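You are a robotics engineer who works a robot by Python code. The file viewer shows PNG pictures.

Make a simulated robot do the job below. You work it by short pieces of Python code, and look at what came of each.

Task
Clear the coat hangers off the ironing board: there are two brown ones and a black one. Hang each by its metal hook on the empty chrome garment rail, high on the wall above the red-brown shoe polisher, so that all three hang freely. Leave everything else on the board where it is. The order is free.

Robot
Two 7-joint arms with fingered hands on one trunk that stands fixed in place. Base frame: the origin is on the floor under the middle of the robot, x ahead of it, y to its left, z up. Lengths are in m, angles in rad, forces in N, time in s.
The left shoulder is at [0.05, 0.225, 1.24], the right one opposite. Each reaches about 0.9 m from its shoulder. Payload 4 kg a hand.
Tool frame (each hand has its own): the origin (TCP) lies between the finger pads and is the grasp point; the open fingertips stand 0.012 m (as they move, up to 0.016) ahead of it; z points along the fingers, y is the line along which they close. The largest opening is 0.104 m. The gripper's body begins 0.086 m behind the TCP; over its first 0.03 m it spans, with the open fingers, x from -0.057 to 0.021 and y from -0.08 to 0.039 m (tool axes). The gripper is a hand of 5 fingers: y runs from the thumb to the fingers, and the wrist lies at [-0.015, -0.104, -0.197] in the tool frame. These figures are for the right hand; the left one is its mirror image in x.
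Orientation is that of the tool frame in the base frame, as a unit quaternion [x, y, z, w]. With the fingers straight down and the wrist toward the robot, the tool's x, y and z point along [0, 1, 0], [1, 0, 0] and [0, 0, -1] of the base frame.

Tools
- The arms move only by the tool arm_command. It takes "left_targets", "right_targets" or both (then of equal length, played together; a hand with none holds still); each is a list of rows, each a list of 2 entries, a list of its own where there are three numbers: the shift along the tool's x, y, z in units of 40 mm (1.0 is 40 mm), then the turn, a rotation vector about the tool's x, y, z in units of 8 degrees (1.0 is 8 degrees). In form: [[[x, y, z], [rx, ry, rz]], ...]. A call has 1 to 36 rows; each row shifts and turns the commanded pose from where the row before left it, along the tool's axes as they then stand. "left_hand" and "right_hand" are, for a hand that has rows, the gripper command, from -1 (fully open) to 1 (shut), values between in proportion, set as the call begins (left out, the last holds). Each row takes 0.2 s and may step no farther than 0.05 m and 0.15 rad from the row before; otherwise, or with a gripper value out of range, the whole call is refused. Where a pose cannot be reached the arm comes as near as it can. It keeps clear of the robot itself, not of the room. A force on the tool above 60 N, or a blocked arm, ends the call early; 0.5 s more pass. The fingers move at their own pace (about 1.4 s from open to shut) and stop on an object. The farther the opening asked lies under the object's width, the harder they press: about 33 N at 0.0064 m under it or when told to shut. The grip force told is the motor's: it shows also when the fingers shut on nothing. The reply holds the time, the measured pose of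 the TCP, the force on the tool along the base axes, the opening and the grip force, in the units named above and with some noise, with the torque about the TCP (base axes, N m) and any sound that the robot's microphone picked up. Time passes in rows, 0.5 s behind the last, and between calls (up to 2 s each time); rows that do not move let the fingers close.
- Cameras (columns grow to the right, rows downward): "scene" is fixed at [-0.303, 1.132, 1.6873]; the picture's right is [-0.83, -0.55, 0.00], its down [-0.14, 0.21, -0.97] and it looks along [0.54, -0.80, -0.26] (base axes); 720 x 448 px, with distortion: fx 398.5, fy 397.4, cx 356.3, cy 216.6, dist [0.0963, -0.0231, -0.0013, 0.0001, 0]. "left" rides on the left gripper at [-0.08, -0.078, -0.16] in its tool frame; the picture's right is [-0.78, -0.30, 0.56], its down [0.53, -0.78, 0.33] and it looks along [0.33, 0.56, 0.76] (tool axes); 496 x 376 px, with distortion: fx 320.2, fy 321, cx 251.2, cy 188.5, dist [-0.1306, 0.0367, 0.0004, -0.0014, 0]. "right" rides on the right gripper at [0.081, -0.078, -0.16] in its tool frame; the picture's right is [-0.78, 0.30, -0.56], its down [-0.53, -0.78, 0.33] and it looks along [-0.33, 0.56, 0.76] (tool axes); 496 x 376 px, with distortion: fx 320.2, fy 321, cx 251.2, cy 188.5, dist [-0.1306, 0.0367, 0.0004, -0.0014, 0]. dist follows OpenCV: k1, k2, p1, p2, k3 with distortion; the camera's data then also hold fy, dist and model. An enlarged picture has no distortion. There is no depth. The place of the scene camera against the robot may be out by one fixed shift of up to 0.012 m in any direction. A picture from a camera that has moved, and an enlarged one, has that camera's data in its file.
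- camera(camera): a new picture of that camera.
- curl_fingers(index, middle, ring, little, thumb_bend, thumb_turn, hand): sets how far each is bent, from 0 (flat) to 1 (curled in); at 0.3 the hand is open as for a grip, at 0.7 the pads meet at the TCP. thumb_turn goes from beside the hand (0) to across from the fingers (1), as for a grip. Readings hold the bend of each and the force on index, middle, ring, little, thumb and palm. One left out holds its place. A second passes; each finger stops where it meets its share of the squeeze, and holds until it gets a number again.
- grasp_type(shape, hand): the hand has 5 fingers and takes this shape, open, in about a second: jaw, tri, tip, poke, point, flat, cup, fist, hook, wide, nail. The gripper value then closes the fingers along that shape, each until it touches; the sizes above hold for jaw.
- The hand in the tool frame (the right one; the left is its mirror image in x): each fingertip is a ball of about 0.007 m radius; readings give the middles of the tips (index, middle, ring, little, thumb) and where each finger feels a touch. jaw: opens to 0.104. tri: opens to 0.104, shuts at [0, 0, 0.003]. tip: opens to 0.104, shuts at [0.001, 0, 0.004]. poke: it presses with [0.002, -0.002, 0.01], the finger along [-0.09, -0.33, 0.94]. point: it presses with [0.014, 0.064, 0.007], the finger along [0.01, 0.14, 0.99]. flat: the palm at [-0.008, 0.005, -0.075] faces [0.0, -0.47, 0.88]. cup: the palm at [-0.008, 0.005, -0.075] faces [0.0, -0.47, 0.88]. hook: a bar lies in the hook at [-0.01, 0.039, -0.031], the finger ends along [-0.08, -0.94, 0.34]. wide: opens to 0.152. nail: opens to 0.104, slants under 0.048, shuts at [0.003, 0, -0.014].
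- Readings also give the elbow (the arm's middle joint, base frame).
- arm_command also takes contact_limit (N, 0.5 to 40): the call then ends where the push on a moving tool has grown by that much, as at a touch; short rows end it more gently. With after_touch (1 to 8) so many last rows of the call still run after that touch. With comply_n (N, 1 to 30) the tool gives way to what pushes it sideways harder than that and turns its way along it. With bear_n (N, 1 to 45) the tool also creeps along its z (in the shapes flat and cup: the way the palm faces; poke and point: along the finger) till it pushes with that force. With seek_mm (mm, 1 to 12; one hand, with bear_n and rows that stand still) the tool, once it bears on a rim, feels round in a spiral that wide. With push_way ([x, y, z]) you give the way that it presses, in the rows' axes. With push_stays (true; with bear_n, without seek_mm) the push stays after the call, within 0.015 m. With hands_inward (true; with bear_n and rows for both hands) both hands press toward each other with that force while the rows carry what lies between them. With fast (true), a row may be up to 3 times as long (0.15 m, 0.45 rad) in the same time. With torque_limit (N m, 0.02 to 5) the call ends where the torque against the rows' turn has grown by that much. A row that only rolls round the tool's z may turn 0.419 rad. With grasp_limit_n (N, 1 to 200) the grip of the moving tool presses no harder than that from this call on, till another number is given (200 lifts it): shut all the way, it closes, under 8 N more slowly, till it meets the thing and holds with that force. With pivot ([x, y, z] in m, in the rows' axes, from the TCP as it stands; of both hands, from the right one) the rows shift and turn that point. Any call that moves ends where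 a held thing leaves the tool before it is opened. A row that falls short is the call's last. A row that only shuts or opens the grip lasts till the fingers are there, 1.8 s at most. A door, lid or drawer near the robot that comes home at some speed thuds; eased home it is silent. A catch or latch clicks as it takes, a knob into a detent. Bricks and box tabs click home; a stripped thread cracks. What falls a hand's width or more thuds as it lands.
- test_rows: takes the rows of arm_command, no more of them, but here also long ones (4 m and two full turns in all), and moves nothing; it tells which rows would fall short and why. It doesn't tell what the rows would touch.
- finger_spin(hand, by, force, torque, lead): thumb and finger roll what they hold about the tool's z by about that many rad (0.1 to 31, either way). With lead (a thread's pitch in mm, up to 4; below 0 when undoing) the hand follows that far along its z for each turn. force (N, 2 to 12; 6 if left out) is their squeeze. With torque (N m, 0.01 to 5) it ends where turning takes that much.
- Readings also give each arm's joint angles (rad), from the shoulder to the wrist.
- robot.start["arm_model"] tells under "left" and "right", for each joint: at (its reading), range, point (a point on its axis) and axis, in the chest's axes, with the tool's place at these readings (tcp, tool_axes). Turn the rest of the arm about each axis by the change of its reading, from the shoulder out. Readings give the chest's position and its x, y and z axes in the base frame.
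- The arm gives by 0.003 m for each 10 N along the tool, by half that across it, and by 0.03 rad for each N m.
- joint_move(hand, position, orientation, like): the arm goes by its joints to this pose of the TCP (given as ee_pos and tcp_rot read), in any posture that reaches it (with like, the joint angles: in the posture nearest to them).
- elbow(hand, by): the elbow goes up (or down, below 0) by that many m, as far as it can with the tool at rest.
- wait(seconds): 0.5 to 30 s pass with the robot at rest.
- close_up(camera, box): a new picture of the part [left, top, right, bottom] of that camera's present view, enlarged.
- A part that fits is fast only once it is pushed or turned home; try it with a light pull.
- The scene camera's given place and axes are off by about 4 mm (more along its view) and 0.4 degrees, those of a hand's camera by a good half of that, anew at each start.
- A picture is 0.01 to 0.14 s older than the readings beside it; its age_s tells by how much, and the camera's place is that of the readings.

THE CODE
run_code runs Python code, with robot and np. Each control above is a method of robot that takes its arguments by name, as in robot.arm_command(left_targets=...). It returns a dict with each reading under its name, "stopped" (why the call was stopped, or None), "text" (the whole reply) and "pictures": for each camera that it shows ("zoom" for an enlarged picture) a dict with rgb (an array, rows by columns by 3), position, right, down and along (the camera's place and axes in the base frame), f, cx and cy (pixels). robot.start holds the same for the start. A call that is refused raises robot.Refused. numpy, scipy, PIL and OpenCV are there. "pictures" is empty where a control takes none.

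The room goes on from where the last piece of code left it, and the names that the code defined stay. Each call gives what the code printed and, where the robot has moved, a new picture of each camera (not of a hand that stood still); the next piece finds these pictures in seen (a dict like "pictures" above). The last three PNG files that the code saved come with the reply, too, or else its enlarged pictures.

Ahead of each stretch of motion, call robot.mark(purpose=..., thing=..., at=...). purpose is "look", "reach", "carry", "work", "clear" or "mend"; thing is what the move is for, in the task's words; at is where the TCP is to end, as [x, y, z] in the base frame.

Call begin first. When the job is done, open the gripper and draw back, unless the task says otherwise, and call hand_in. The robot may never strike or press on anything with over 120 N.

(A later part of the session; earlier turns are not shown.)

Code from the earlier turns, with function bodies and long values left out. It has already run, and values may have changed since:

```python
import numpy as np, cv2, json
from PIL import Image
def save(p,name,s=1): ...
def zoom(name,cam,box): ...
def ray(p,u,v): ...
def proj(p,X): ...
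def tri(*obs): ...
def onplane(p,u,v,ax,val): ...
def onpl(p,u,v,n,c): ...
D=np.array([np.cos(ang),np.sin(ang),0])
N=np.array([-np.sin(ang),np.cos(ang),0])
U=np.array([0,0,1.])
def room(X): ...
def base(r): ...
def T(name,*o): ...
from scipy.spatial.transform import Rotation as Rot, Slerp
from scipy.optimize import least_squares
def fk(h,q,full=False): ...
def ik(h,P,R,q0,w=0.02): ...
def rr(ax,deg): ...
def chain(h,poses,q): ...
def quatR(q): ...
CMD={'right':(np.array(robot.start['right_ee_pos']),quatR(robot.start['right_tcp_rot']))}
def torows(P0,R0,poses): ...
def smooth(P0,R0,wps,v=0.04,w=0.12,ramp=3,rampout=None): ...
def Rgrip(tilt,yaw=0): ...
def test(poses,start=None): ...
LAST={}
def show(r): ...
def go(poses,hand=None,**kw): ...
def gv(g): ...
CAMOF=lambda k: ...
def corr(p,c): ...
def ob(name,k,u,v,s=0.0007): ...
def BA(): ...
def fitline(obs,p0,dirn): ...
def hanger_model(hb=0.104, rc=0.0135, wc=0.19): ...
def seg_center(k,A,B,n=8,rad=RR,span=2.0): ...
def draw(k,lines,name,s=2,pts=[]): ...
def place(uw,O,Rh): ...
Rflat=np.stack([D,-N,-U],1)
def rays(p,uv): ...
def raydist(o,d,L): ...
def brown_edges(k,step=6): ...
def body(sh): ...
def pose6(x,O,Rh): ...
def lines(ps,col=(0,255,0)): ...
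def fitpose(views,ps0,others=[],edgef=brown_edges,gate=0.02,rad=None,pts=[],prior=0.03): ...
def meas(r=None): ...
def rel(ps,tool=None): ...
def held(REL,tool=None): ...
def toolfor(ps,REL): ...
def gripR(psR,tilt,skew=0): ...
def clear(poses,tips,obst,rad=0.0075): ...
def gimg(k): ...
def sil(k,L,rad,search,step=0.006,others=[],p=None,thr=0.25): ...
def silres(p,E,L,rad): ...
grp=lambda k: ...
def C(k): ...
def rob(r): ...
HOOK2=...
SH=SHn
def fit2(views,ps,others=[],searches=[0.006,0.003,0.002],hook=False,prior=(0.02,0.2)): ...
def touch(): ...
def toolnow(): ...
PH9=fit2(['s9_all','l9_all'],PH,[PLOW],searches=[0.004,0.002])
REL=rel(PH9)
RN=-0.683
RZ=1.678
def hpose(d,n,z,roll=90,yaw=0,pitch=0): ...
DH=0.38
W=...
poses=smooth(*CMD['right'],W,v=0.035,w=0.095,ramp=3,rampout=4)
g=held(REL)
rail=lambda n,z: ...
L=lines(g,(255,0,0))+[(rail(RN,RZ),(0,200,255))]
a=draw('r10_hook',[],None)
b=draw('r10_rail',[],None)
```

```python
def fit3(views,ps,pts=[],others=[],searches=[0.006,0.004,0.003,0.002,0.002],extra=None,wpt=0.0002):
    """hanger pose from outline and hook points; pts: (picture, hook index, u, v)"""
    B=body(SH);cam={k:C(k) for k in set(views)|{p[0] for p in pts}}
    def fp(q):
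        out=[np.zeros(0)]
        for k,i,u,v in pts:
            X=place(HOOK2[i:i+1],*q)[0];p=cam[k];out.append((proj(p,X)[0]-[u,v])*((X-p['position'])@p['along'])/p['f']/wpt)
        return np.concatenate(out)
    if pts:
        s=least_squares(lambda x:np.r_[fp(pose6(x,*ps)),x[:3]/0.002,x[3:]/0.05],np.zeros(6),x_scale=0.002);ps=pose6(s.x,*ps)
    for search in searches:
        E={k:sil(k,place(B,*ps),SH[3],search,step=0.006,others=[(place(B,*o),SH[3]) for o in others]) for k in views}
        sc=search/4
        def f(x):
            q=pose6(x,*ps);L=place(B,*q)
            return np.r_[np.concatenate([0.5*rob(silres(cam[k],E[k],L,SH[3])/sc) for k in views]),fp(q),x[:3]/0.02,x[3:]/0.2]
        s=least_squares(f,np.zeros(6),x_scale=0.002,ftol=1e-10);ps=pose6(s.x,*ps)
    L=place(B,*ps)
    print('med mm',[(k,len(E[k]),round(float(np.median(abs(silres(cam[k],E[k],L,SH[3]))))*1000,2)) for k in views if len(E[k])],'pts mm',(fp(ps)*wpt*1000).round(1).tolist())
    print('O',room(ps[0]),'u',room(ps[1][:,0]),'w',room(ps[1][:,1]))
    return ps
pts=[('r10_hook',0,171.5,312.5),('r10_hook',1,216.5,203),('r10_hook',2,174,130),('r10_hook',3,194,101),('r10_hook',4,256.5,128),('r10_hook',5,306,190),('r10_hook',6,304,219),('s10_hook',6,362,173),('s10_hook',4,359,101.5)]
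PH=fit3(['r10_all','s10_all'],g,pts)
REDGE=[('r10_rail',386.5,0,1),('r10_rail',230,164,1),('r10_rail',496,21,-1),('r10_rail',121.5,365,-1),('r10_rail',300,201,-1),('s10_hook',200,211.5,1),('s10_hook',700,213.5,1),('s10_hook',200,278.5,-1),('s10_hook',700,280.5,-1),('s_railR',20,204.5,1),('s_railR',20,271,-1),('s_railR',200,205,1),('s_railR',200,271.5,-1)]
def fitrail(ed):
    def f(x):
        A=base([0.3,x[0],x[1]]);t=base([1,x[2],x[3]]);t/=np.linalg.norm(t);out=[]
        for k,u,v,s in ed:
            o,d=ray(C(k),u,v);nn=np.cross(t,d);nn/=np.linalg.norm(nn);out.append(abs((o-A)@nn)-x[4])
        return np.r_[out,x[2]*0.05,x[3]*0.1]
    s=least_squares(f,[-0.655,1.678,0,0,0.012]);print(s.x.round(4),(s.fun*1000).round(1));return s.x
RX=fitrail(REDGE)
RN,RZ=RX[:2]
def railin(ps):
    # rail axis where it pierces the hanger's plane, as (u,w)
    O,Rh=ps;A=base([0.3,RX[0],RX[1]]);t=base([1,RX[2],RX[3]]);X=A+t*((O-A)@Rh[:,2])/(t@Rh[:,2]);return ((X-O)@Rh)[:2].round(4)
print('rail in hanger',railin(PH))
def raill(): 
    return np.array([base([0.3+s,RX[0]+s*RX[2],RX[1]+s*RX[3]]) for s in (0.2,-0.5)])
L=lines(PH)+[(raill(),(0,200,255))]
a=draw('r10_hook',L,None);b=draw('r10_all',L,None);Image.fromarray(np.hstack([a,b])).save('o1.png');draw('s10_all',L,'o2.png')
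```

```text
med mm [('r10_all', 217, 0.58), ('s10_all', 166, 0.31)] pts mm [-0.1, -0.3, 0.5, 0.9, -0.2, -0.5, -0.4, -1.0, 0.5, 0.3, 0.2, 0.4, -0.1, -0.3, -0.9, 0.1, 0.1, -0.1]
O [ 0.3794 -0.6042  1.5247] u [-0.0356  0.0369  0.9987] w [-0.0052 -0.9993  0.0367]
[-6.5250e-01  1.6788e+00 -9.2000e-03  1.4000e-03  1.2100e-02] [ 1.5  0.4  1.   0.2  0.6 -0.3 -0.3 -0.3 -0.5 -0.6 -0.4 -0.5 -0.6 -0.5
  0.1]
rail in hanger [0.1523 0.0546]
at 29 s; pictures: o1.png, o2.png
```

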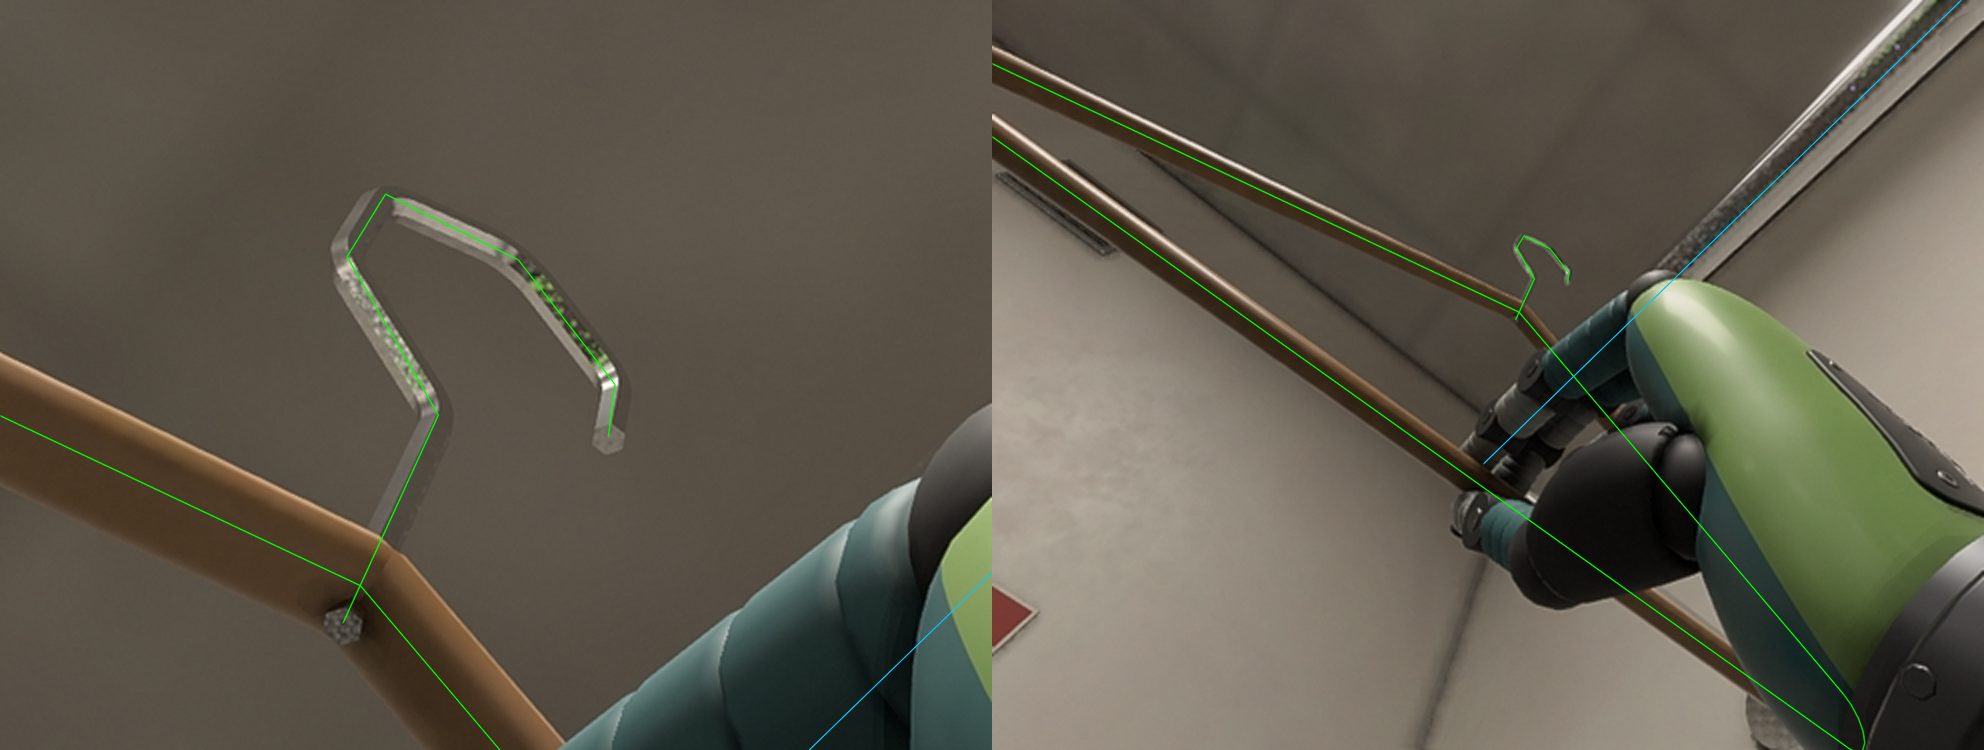

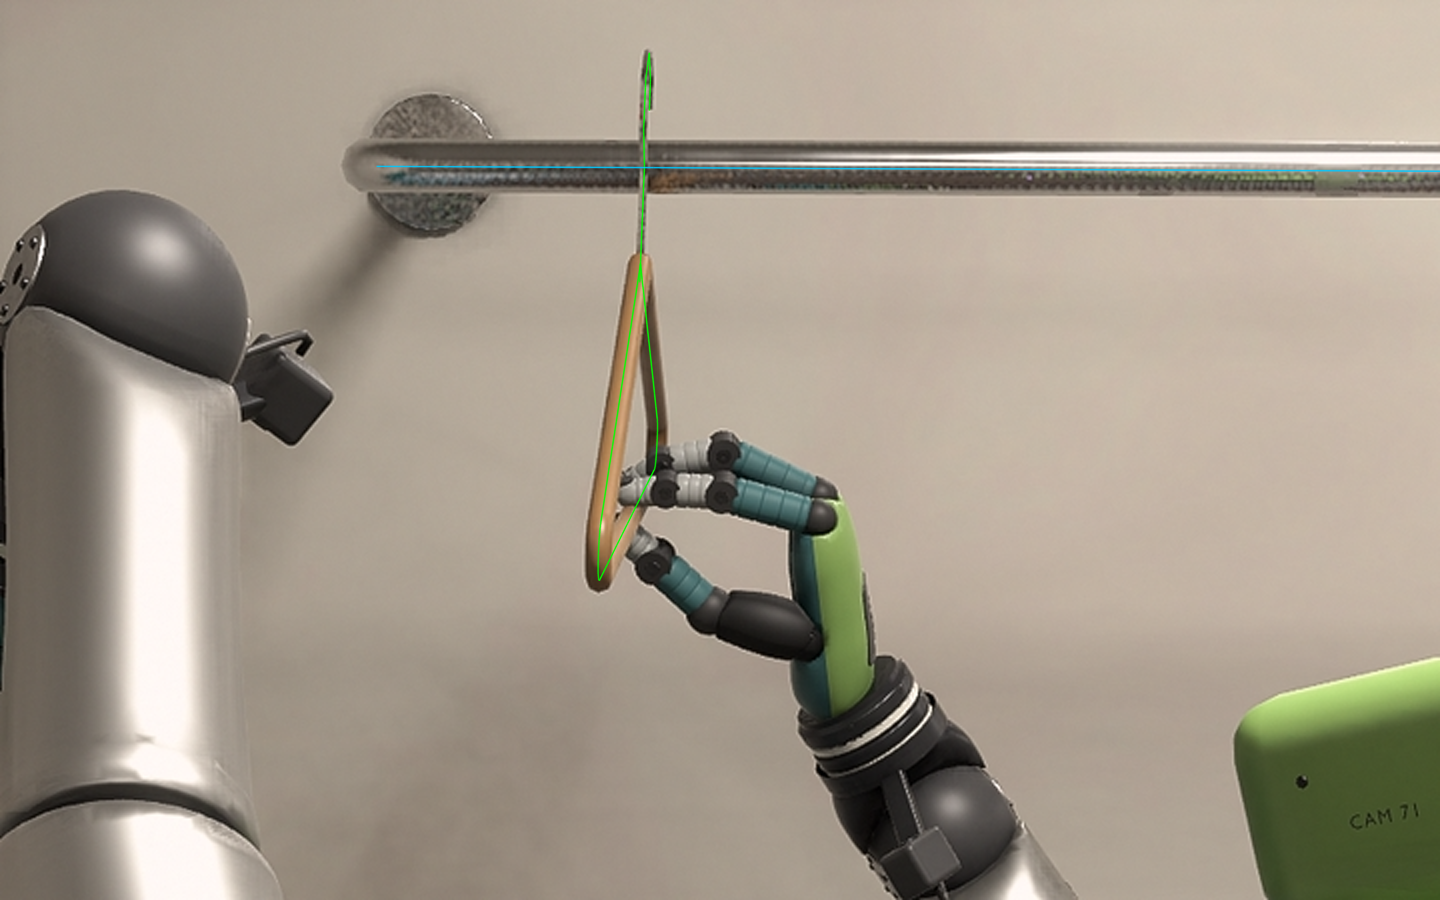

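```python
def hookclear(u,w):
    A=HOOK2[:-1];B=HOOK2[1:]-A;X=np.array([u,w]);t=np.clip(((X-A)*B).sum(1)/(B*B).sum(1),0,1)
    dd=np.linalg.norm(A+t[:,None]*B-X,axis=1)-0.014;return (dd*1000).round(1)
for uw in [(0.152,0.022),(0.157,0.0185),(0.162,0.0135),(0.167,0.0082),(0.172,0.004),(0.177,0.001),(0.182,0.0003),(0.186,0.0003)]: print(uw,hookclear(*uw))
def at_rail(u,w,dh):
    """hanger upright with the rail's axis at (u,w) of the hanger"""
    X=base([dh,RX[0]+(dh-0.3)*RX[2],RX[1]+(dh-0.3)*RX[3]]);Rh=hpose(0,0,0)[1]
    return X-u*Rh[:,0]-w*Rh[:,1],Rh
RELc=rel(PH,CMD['right'])     # relative to the commanded pose, so steady offsets cancel
W=[toolfor(at_rail(0.152,0.032,DH),RELc),toolfor(at_rail(0.155,0.0205,DH),RELc)]
robot.mark(purpose='carry',thing='top brown coat hanger',at=W[-1][0].round(3).tolist())
r=go(smooth(*CMD['right'],W,v=0.008,w=0.03,ramp=1,rampout=2));touch()
zoom('r11_all','right',[0,0,496,376]);zoom('s11_all','scene',[315,95,435,190])
zoom('r11_hook','right',[230,60,350,170]);zoom('s11_hook','scene',[345,92,390,130])
g=held(RELc,CMD['right'])
L=lines(g)+[(raill(),(0,200,255))]
a=draw('r11_hook',L,None);b=draw('r11_all',L,None);Image.fromarray(np.hstack([a,b])).save('o1.png');draw('s11_hook',L,'o2.png',1)
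```

```text
(0.152, 0.022) [ 8.2  8.4 30.2 41.2 26.2 12.7]
(0.157, 0.0185) [ 4.9  4.9 24.9 35.1 20.9  7.6]
(0.162, 0.0135) [ 1.7  1.7 18.5 28.3 16.2  3.5]
(0.167, 0.0082) [ 1.2  0.9 12.1 21.3 12.7  1.9]
(0.172, 0.004) [ 4.2  1.4  7.4 14.9 10.2  2.4]
(0.177, 0.001) [8.7 2.7 4.4 9.  7.6 4.1]
(0.182, 0.0003) [13.7  5.7  3.7  4.3  3.8  4.3]
(0.186, 0.0003) [17.7  8.5  3.7  0.9  0.5  3.9]
t 31.0 stopped None tcp(room) [ 0.3796 -0.6496  1.5279] F(room) [-0.1  0.3 -0.7] tq [ 0.01 -0.04 -0.01] gap 0.0007 grip 24.2
  lag mm [-0.6 -1.3  0.6] deg [-0.19  0.09 -0.21] q [1.164, 0.778, -0.248, 1.227, -0.187, 0.623, 1.339] elbow [ 0.0279 -0.5491  1.1551]
  ff [13.0, 2.9, 6.5, 0.2, 22.3, 0.0] tips [[0.0105, 0.0066, 0.0043], [-0.0113, 0.0075, 0.0036], [-0.0272, 0.0064, -0.0005], [-0.0418, 0.004, -0.0117], [-0.0011, -0.0119, 0.0038]]
   ["right joints allow a turn about the tool's z of: [3.84, -4.712]"]
['right_touch: [[0.0111, 0.0025, 0.003], [-0.0104, 0.0017, 0.0005], [-0.0277, 0.0024, -0.0008], -, [-0.0006, -0.0075, 0.0015]]']
r11_all (375, 496, 3) {'position': array([ 0.5073, -0.4067,  1.3908]), 'right': array([-0.1157, -0.9642,  0.2388]), 'down': array([ 0.8151, -0.2295, -0.5319]), 'along': array([0.5676, 0.1331, 0.8125]), 'f': 286.8, 'cx': 250.0, 'cy': 188.3, 'age_s': 0.027}
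s11_all (450, 720, 3) {'position': array([-0.303 ,  1.132 ,  1.6873]), 'right': array([-0.8326, -0.5539,  0.    ]), 'down': array([-0.1424,  0.214 , -0.9664]), 'along': array([ 0.5353, -0.8046, -0.2571]), 'f': 1903.3, 'cx': 271.2, 'cy': 576.5, 'age_s': 0.033}
r11_hook (375, 496, 3) {'position': array([ 0.5073, -0.4067,  1.3908]), 'right': array([-0.1157, -0.9642,  0.2388]), 'down': array([ 0.8151, -0.2295, -0.5319]), 'along': array([0.5676, 0.1331, 0.8125]), 'f': 1051.0, 'cx': 115.2, 'cy': 435.7, 'age_s': 0.027}
s11_hook (450, 720, 3) {'position': array([-0.303 ,  1.132 ,  1.6873]), 'right': array([-0.8326, -0.5539,  0.    ]), 'down': array([-0.1424,  0.214 , -0.9664]), 'along': array([ 0.5353, -0.8046, -0.2571]), 'f': 4806.0, 'cx': 225.6, 'cy': 1491.1, 'age_s': 0.033}
at 31 s; pictures: scene, right, s11_hook.png, o1.png, o2.png
```

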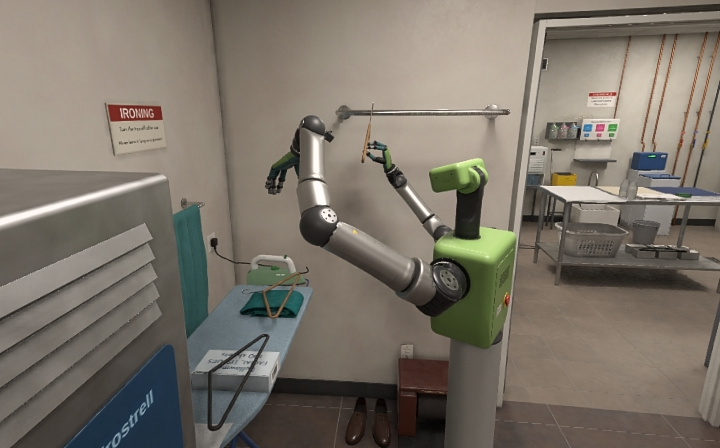

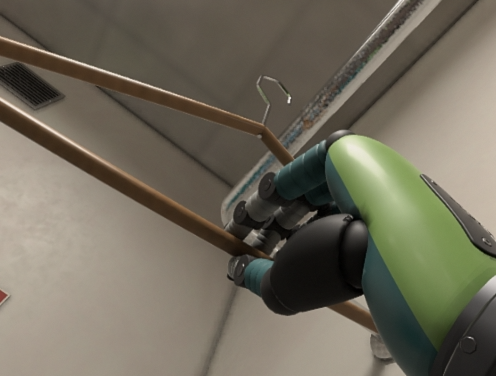

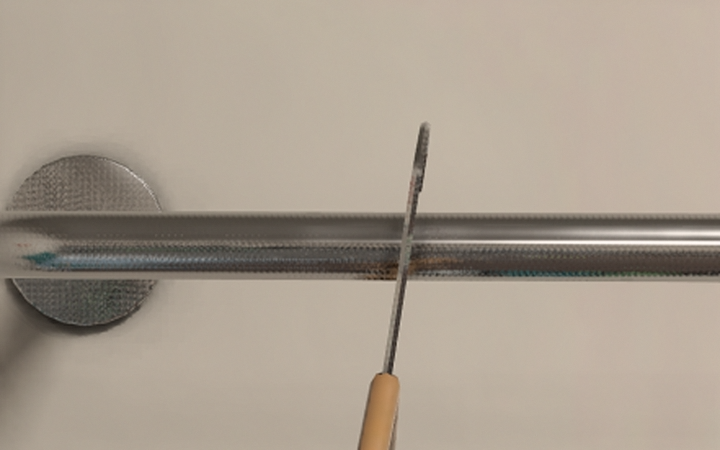

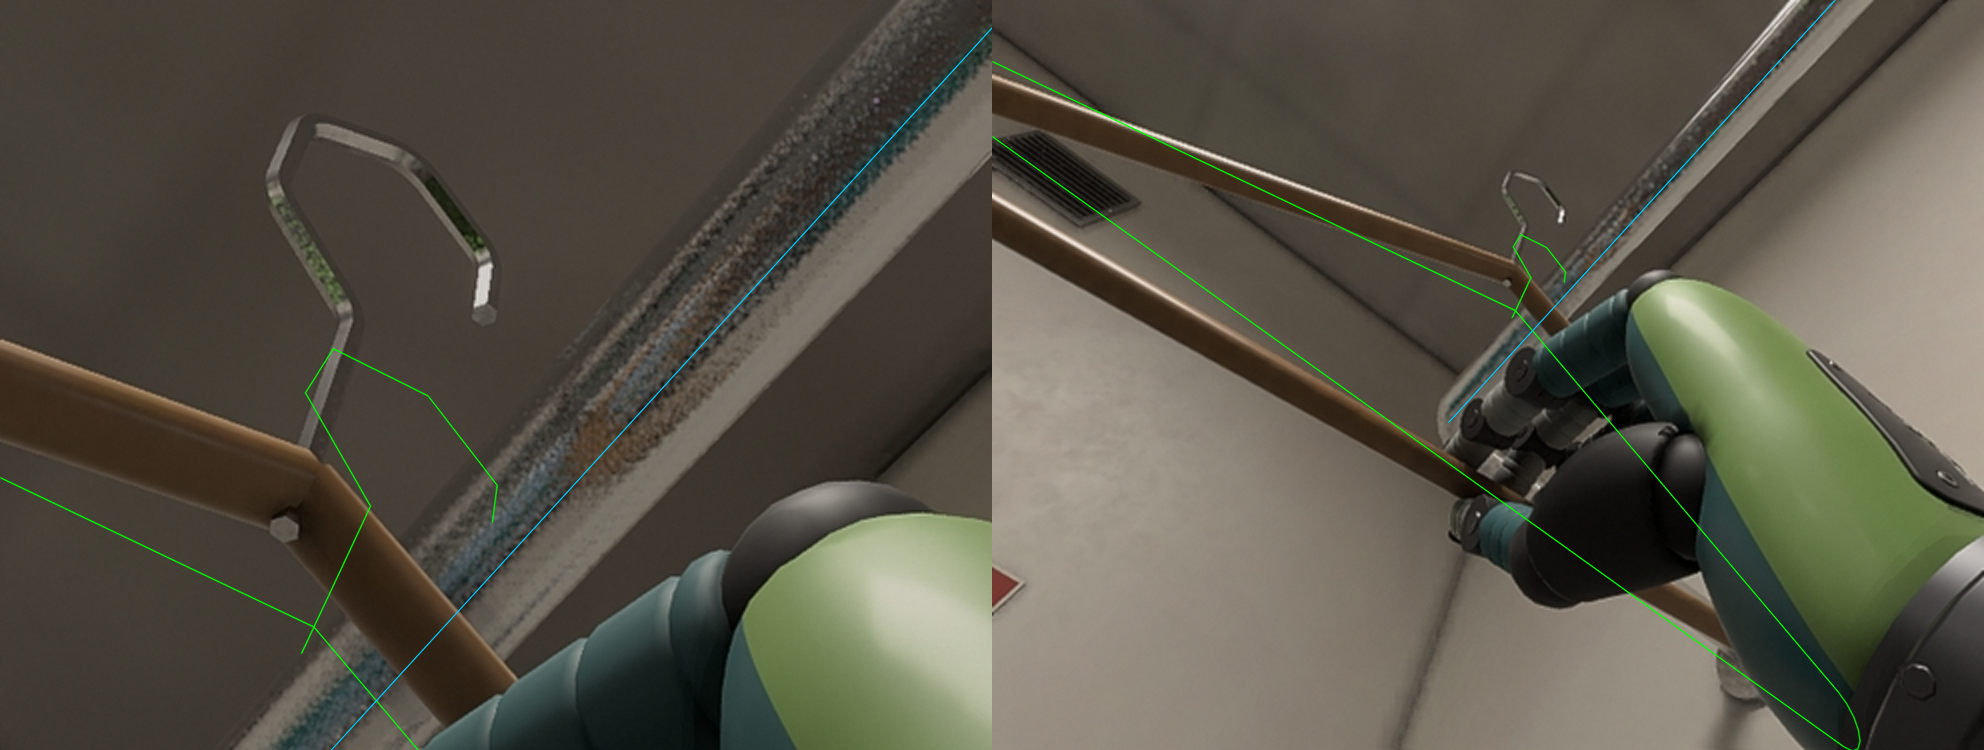

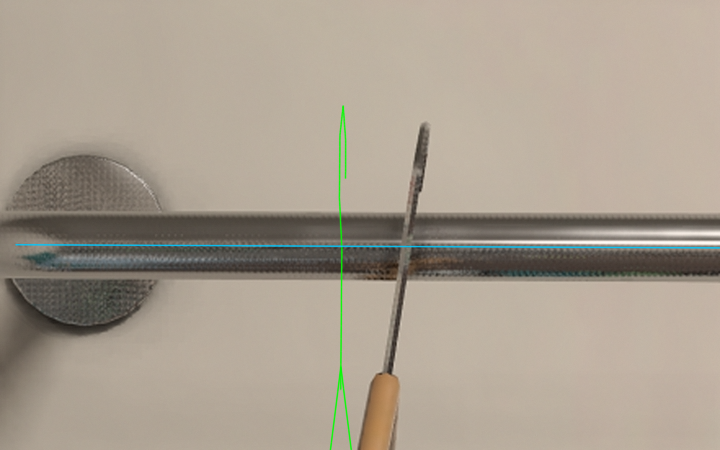

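```python
pts=[('r11_hook',0,142.5,263.5),('r11_hook',1,175,156),('r11_hook',2,138,94),('r11_hook',3,153,62),('r11_hook',4,204,80),('r11_hook',5,243,129),('r11_hook',6,242,157),('s11_hook',4,425,127)]
PH=fit3(['r11_all','s11_all'],g,pts)
print('rail in hanger',railin(PH))
R2=rel(PH);print(R2[0].round(4),R2[1].round(3),np.degrees(Rot.from_matrix(R2[1]@RELc[1].T).as_rotvec()).round(1))
zoom('r11_tips','right',[190,170,330,310]);zoom('r11_rail','right',[280,0,450,150])
print(LAST['r']['text'])
L=lines(PH)+[(raill(),(0,200,255))]
a=draw('r11_rail',[(raill(),(0,200,255))],None);b=draw('r11_all',L,None);Image.fromarray(np.hstack([a,b])).save('o1.png');draw('s11_all',L,'o2.png')
```

```text
med mm [('r11_all', 202, 0.62), ('s11_all', 132, 0.38)] pts mm [-0.2, -0.3, 0.1, 1.0, 0.0, -0.3, -0.2, -0.6, 0.2, 0.1, 0.1, 0.6, -0.3, -0.3, 0.2, -0.2]
O [ 0.3805 -0.6344  1.5206] u [-0.1532  0.1383  0.9785] w [-0.0013 -0.9902  0.1398]
rail in hanger [0.156  0.0406]
[ 0.0162 -0.005   0.0005] [[-0.022 -0.997 -0.078]
 [ 0.985 -0.009 -0.175]
 [ 0.174 -0.08   0.982]] [-8.3  2.  -8.3]
r11_tips (375, 496, 3) {'position': array([ 0.5073, -0.4067,  1.3908]), 'right': array([-0.1157, -0.9642,  0.2388]), 'down': array([ 0.8151, -0.2295, -0.5319]), 'along': array([0.5676, 0.1331, 0.8125]), 'f': 838.9, 'cx': 223.6, 'cy': 48.8, 'age_s': 0.027}
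r11_rail (375, 496, 3) {'position': array([ 0.5073, -0.4067,  1.3908]), 'right': array([-0.1157, -0.9642,  0.2388]), 'down': array([ 0.8151, -0.2295, -0.5319]), 'along': array([0.5676, 0.1331, 0.8125]), 'f': 715.2, 'cx': -28.6, 'cy': 461.2, 'age_s': 0.027}
time: 31.0
left_ee_pos: [0.5383, 0.226, 1.4426]
left_tcp_rot: [0.707, 0.707, 0.001, 0.0]
left_force: [-0.2, -0.7, 1.0]
left_ft_torque: [-0.01, 0.0, -0.04]
left_finger_gap: 0.1042
left_grasp_force: 0.1
left_shape: jaw
left_bend: [0.3, 0.3, 0.3, 0.3, 0.3, 0.97]
left_finger forces: [0.1, 0.1, 0.1, 0.0, 0.0, 0.1]
left_fingertips: [[-0.0059, 0.0578, 0.0026], [0.0114, 0.0591, 0.0037], [0.0278, 0.06, 0.0004], [0.0435, 0.0576, -0.0196], [0.0002, -0.0587, 0.0015]]
left_joint angles: [2.292, 0.677, -1.429, 1.356, -1.553, 1.766, -2.457]
left_elbow: [0.2601, 0.4307, 1.4298]
right_ee_pos: [0.6456, -0.3864, 1.5279]
right_tcp_rot: [0.217, 0.547, 0.685, 0.43]
right_force: [-0.2, 0.2, -0.7]
right_ft_torque: [0.03, -0.03, -0.01]
right_finger_gap: 0.0007
right_grasp_force: 24.2
right_shape: jaw
right_bend: [0.7, 0.7, 0.7, 0.71, 0.67, 1.0]
right_finger forces: [13.0, 2.9, 6.5, 0.2, 22.3, 0.0]
right_fingertips: [[0.0105, 0.0066, 0.0043], [-0.0113, 0.0075, 0.0036], [-0.0272, 0.0064, -0.0005], [-0.0418, 0.004, -0.0117], [-0.0011, -0.0119, 0.0038]]
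right_touch: [[0.0111, 0.0025, 0.003], [-0.0104, 0.0017, 0.0005], [-0.0277, 0.0024, -0.0008], -, [-0.0006, -0.0075, 0.0015]]
right_joint angles: [1.164, 0.778, -0.248, 1.227, -0.187, 0.623, 1.339]
right_elbow: [0.289, -0.4677, 1.1551]
right joints allow a turn about the tool's z of: [3.84, -4.712]
chest position: [-0.0001, 0.0007, 1.2402]
chest axes: [[1.0, 0.0, -0.0001], [0.0, 1.0, 0.0], [0.0001, 0.0, 1.0]]
at 31 s; pictures: r11_rail.png, o1.png, o2.png
```

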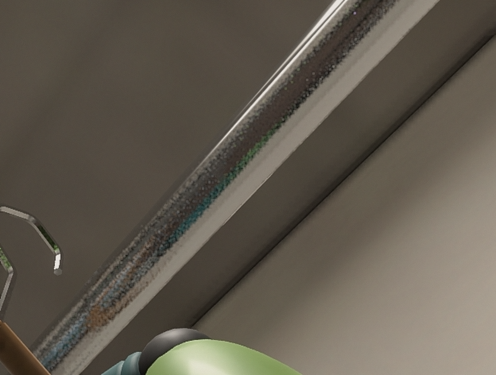

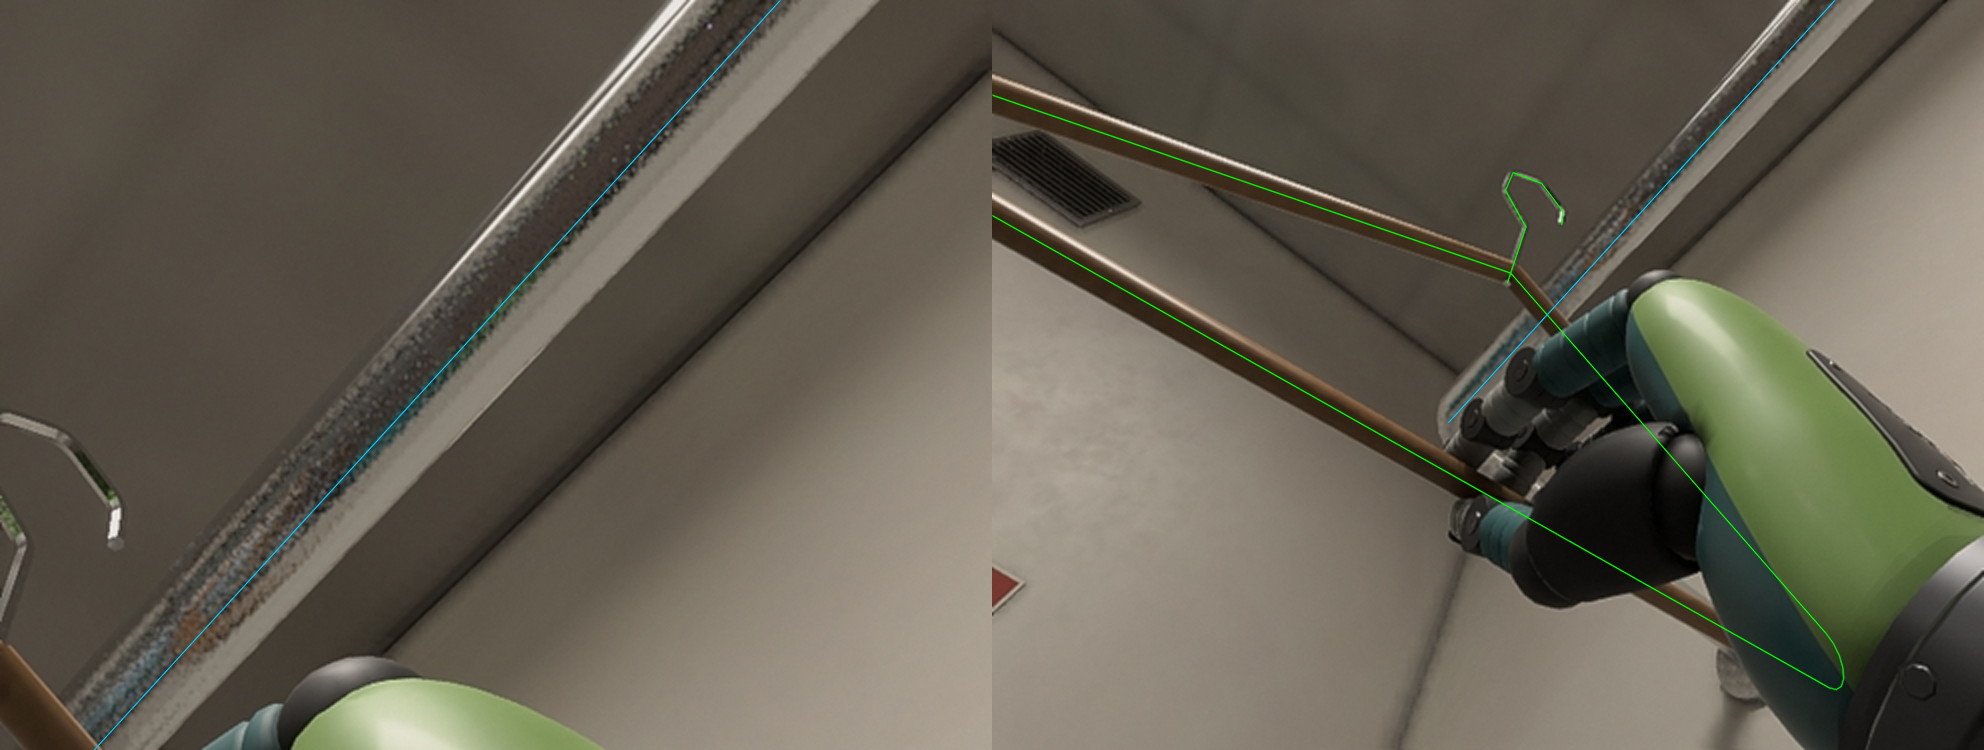

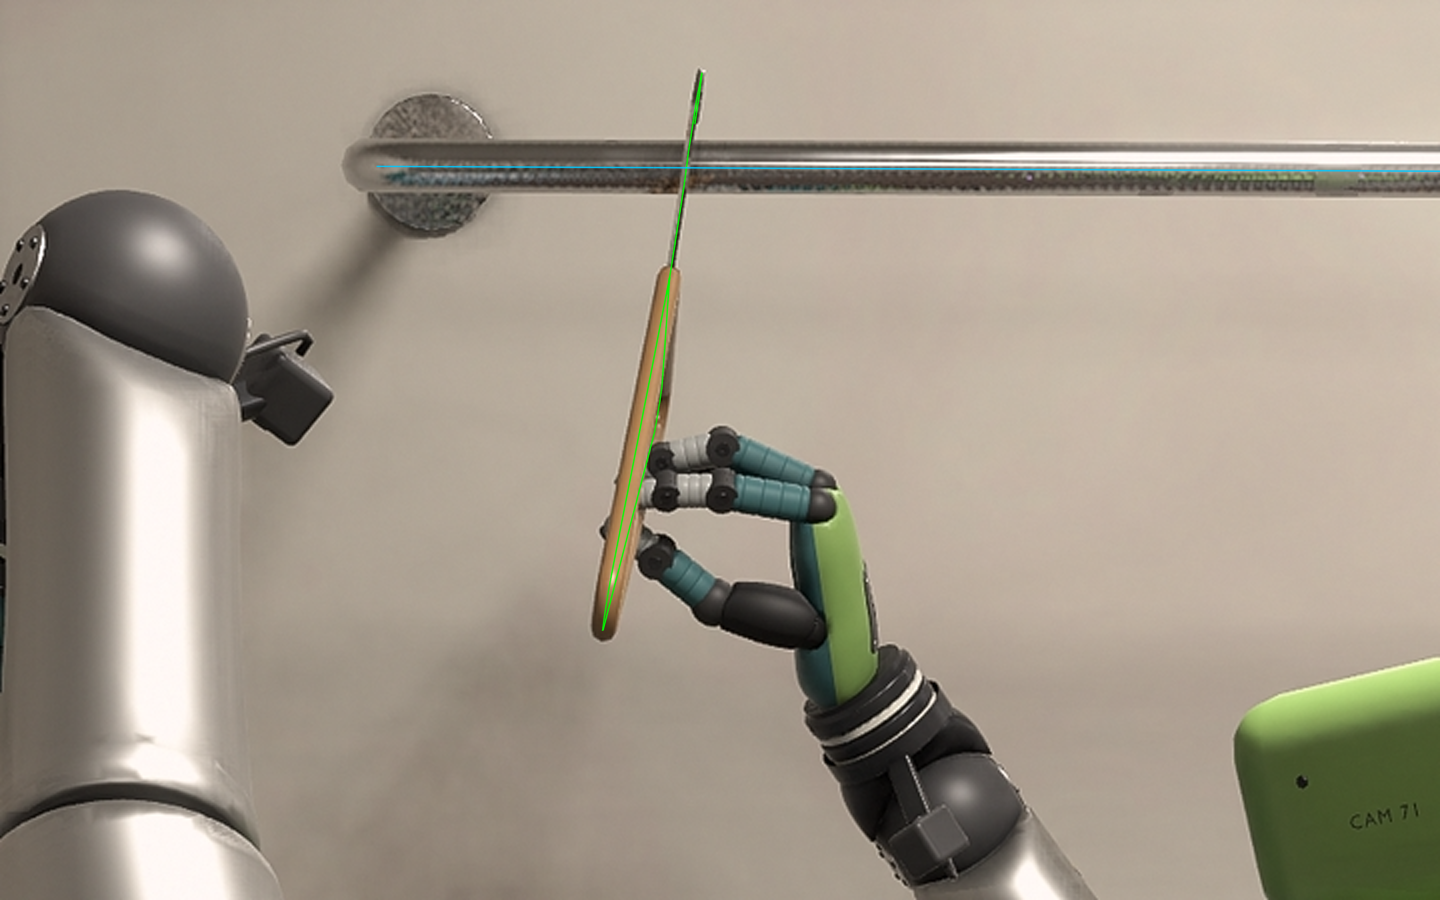

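```python
def snap(tag,g,extra=[]):
    import io,contextlib
    with contextlib.redirect_stdout(io.StringIO()):
        zoom('r%s_all'%tag,'right',[0,0,496,376]);zoom('s%s_all'%tag,'scene',[325,95,445,190])
    return 'r%s_all'%tag,'s%s_all'%tag
r=robot.wait(seconds=0.5);LAST['r']=r;show(r);touch()
v=snap('12',PH)
P12=fitpose(v,PH,[],gate=0.025,rad=0.0047);P12=fit3(v,P12)
R3=rel(P12);print(np.degrees(Rot.from_matrix(R3[1]@R2[1].T).as_rotvec()).round(1))
L=lines(P12)+lines(PH,(255,0,0))+[(raill(),(0,200,255))]
draw(v[0],L,'o1.png');draw(v[1],L,'o2.png')
```

```text
t 31.5 stopped None tcp(room) [ 0.3792 -0.6494  1.5278] F(room) [ 0.9  0.3 -0.1] tq [-0.02  0.    0.  ] gap 0.0005 grip 24.1
  lag mm [-1.  -1.1  0.5] deg [-0.19  0.09 -0.21] q [1.162, 0.778, -0.246, 1.229, -0.187, 0.621, 1.339] elbow [ 0.0261 -0.5493  1.157 ]
  ff [11.1, 2.8, 5.5, 0.0, 20.7, 0.0] tips [[0.0092, 0.0074, 0.0049], [-0.0113, 0.0075, 0.0036], [-0.0272, 0.0064, -0.0005], [-0.0418, 0.004, -0.0117], [-0.0011, -0.0119, 0.0038]]
['right_mean force: [0.34, 0.14, -0.82]', 'right_touch: [[0.0102, 0.0029, 0.0028], [-0.0099, 0.0024, 0.0016], [-0.0273, 0.0027, -0.0011], -, [-0.0012, -0.0069, 0.0004]]']
n [240, 62] med 0.51 O [ 0.3789 -0.6357  1.522 ] u [-0.1723  0.1053  0.9794] w [ 0.0145 -0.9939  0.1094]
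med mm [('r12_all', 208, 0.41), ('s12_all', 164, 0.32)] pts mm []
O [ 0.3803 -0.6348  1.5227] u [-0.1866  0.1023  0.9771] w [ 0.0237 -0.9938  0.1085]
[-2.1  0.7  2. ]
at 31 s; pictures: scene, s12_all.png, o1.png, o2.png
```

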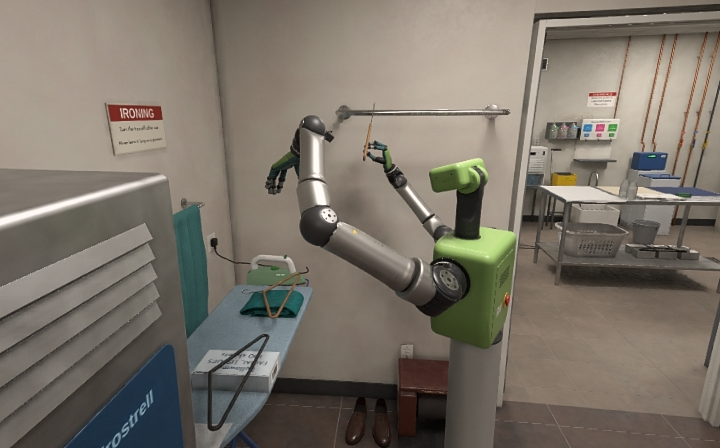

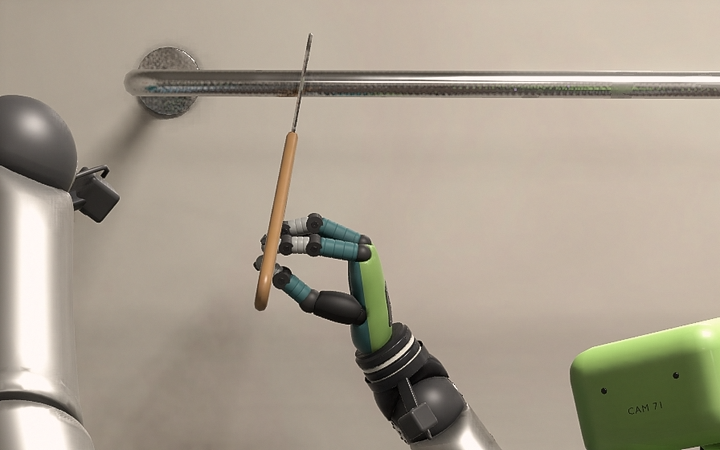

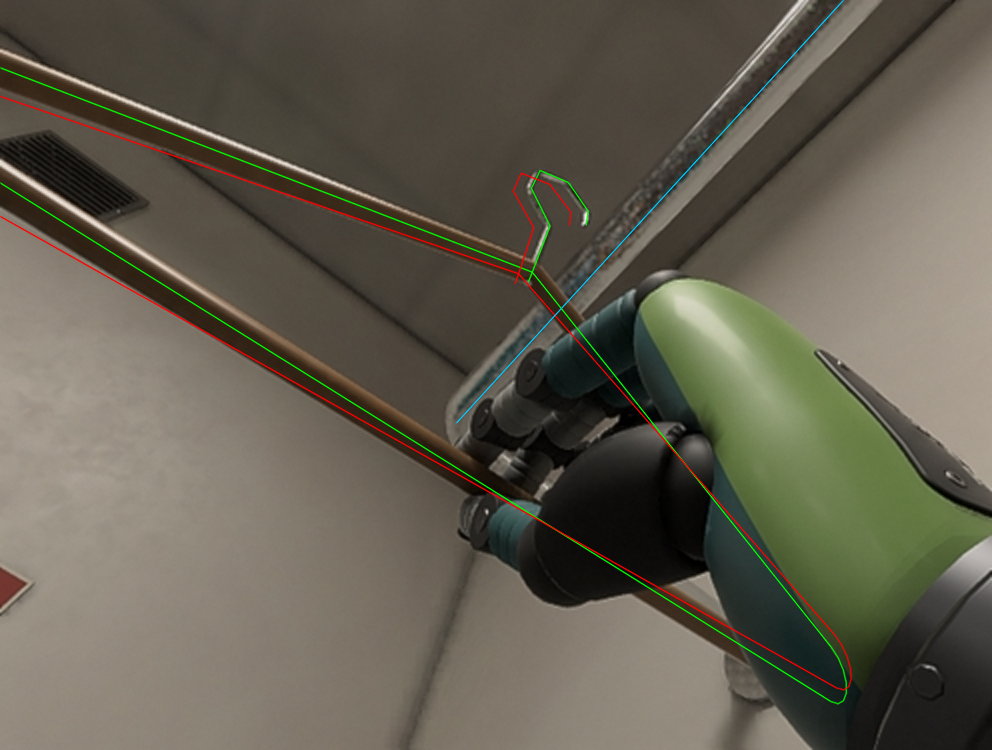

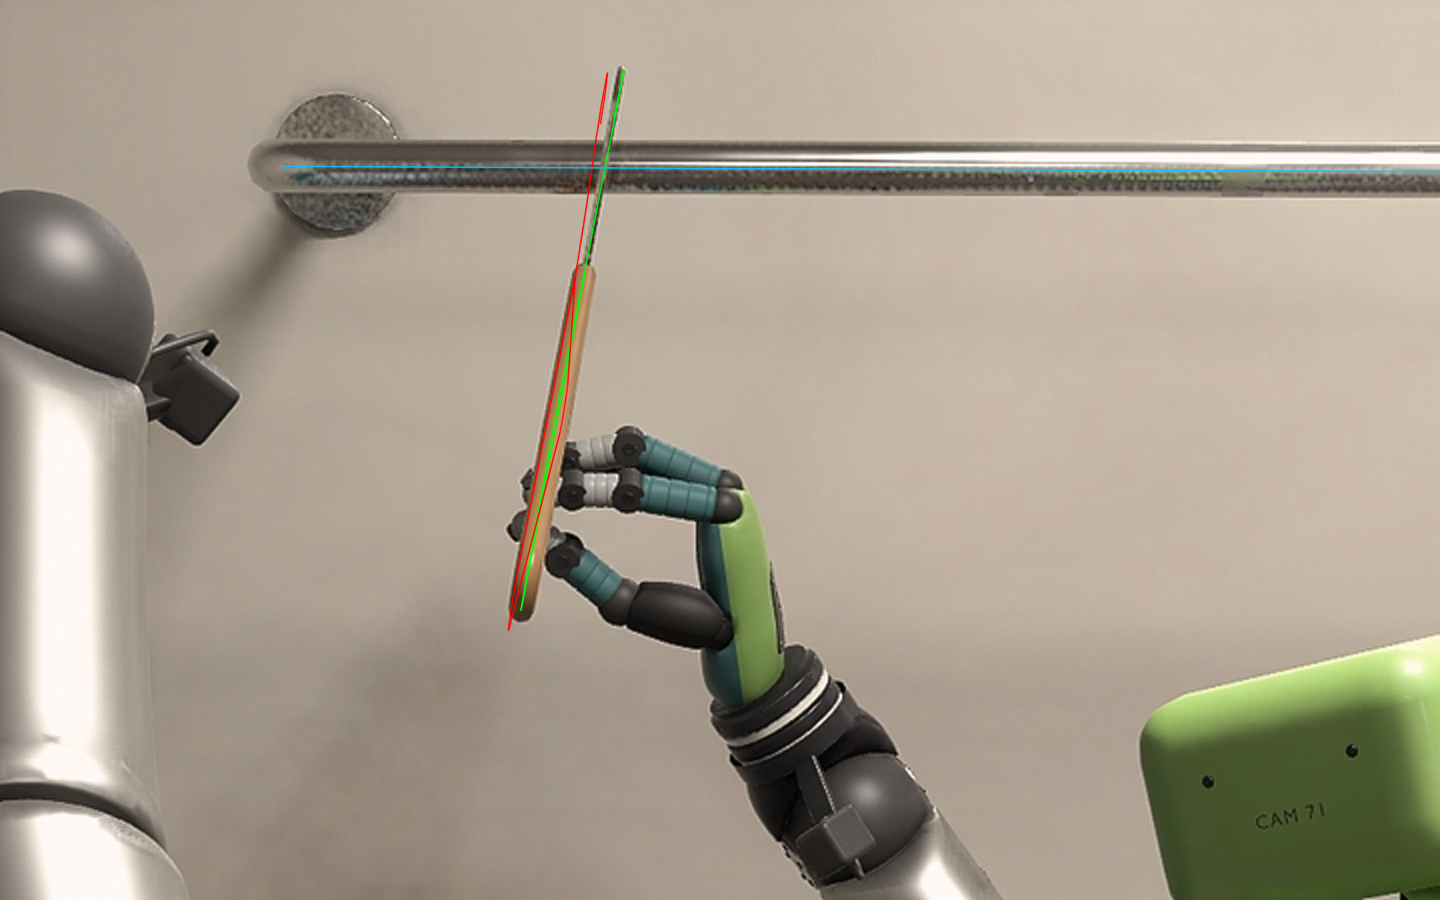

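```python
RELc=rel(P12,CMD['right'])
print(railin(P12))
W=[toolfor(at_rail(0.150,0.016,DH),RELc),toolfor(at_rail(0.152,0.006,DH),RELc),toolfor(at_rail(0.159,0.004,DH),RELc)]
for w in W: print(room(w[0]-CMD['right'][0]),np.degrees(room(Rot.from_matrix(w[1]@CMD['right'][1].T).as_rotvec())).round(1))
robot.mark(purpose='carry',thing='top brown coat hanger',at=W[-1][0].round(3).tolist())
r=go(smooth(*CMD['right'],W,v=0.005,w=0.05,ramp=1,rampout=1),contact_limit=3);touch()
v=snap('13',PH);g=held(RELc,CMD['right'])
P13=fitpose(v,g,[],gate=0.025,rad=0.0047);P13=fit3(v,P13);print('rail in hanger',railin(P13),hookclear(*railin(P13)))
zoom('r13_hook','right',[230,60,350,170]);zoom('s13_hook','scene',[345,92,390,130])
L=lines(P13)+[(raill(),(0,200,255))]
a=draw('r13_hook',L,None);b=draw(v[0],L,None);Image.fromarray(np.hstack([a,b])).save('o1.png');draw(v[1],L,'o2.png')
```

```text
[0.1559 0.0343]
[-0.     -0.0028  0.0047] [ 6.1 10.7 -1.9]
[-0.     -0.0128  0.0027] [ 6.1 10.7 -1.9]
[-0.     -0.0148 -0.0043] [ 6.1 10.7 -1.9]
t 34.0 stopped stopped in row 9 (right hand): the held thing left the tool; the commanded pose is now the measured one tcp(room) [ 0.381  -0.6652  1.5223] F(room) [-0.3 -0.3 -1. ] tq [-0.02 -0.02 -0.01] gap 0.0 grip 23.7
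  lag mm [0. 0. 0.] deg [0. 0. 0.] q [1.216, 0.937, -0.421, 1.295, -0.195, 0.443, 1.552] elbow [-0.017  -0.562   1.1849]
  ff [0.1, 0.1, 0.0, 0.0, 0.6, 0.0] tips [[0.0054, 0.0041, 0.0044], [-0.0107, 0.003, 0.0031], [-0.0272, 0.0006, -0.0026], [-0.0414, 0.0017, -0.0129], [-0.0013, -0.0008, 0.0001]]
   ["right joints allow a turn about the tool's z of: [3.665, -5.061]", 'stopped in row 9 (right hand): the held thing left the tool; the commanded pose is now the measured one']
['right_touch: [-, -, -, -, [-0.0034, -0.0194, -0.0498]]']
n [380, 42] med 0.18 O [ 0.3272 -0.436   1.4835] u [ 0.0334 -0.4064  0.9131] w [-0.5105 -0.7924 -0.334 ]
med mm [('s13_all', 110, 1.14)] pts mm []
O [ 0.3201 -0.4163  1.4775] u [ 0.0982 -0.4172  0.9035] w [-0.4938 -0.8086 -0.3197]
rail in hanger [0.2757 0.1496] [178.8 178.8 172.3 151.8 142.3 142.3]
r13_hook (375, 496, 3) {'position': array([ 0.4888, -0.4149,  1.4188]), 'right': array([-0.0864, -0.9636,  0.253 ]), 'down': array([ 0.6797, -0.2427, -0.6922]), 'along': array([0.7284, 0.1121, 0.676 ]), 'f': 1051.0, 'cx': 115.2, 'cy': 435.7, 'age_s': 0.035}
s13_hook (450, 720, 3) {'position': array([-0.303 ,  1.132 ,  1.6873]), 'right': array([-0.8326, -0.5539,  0.    ]), 'down': array([-0.1424,  0.214 , -0.9664]), 'along': array([ 0.5353, -0.8046, -0.2571]), 'f': 4806.0, 'cx': 225.6, 'cy': 1491.1, 'age_s': 0.04}
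at 35 s; pictures: scene, right, s13_hook.png, o1.png, o2.png
```

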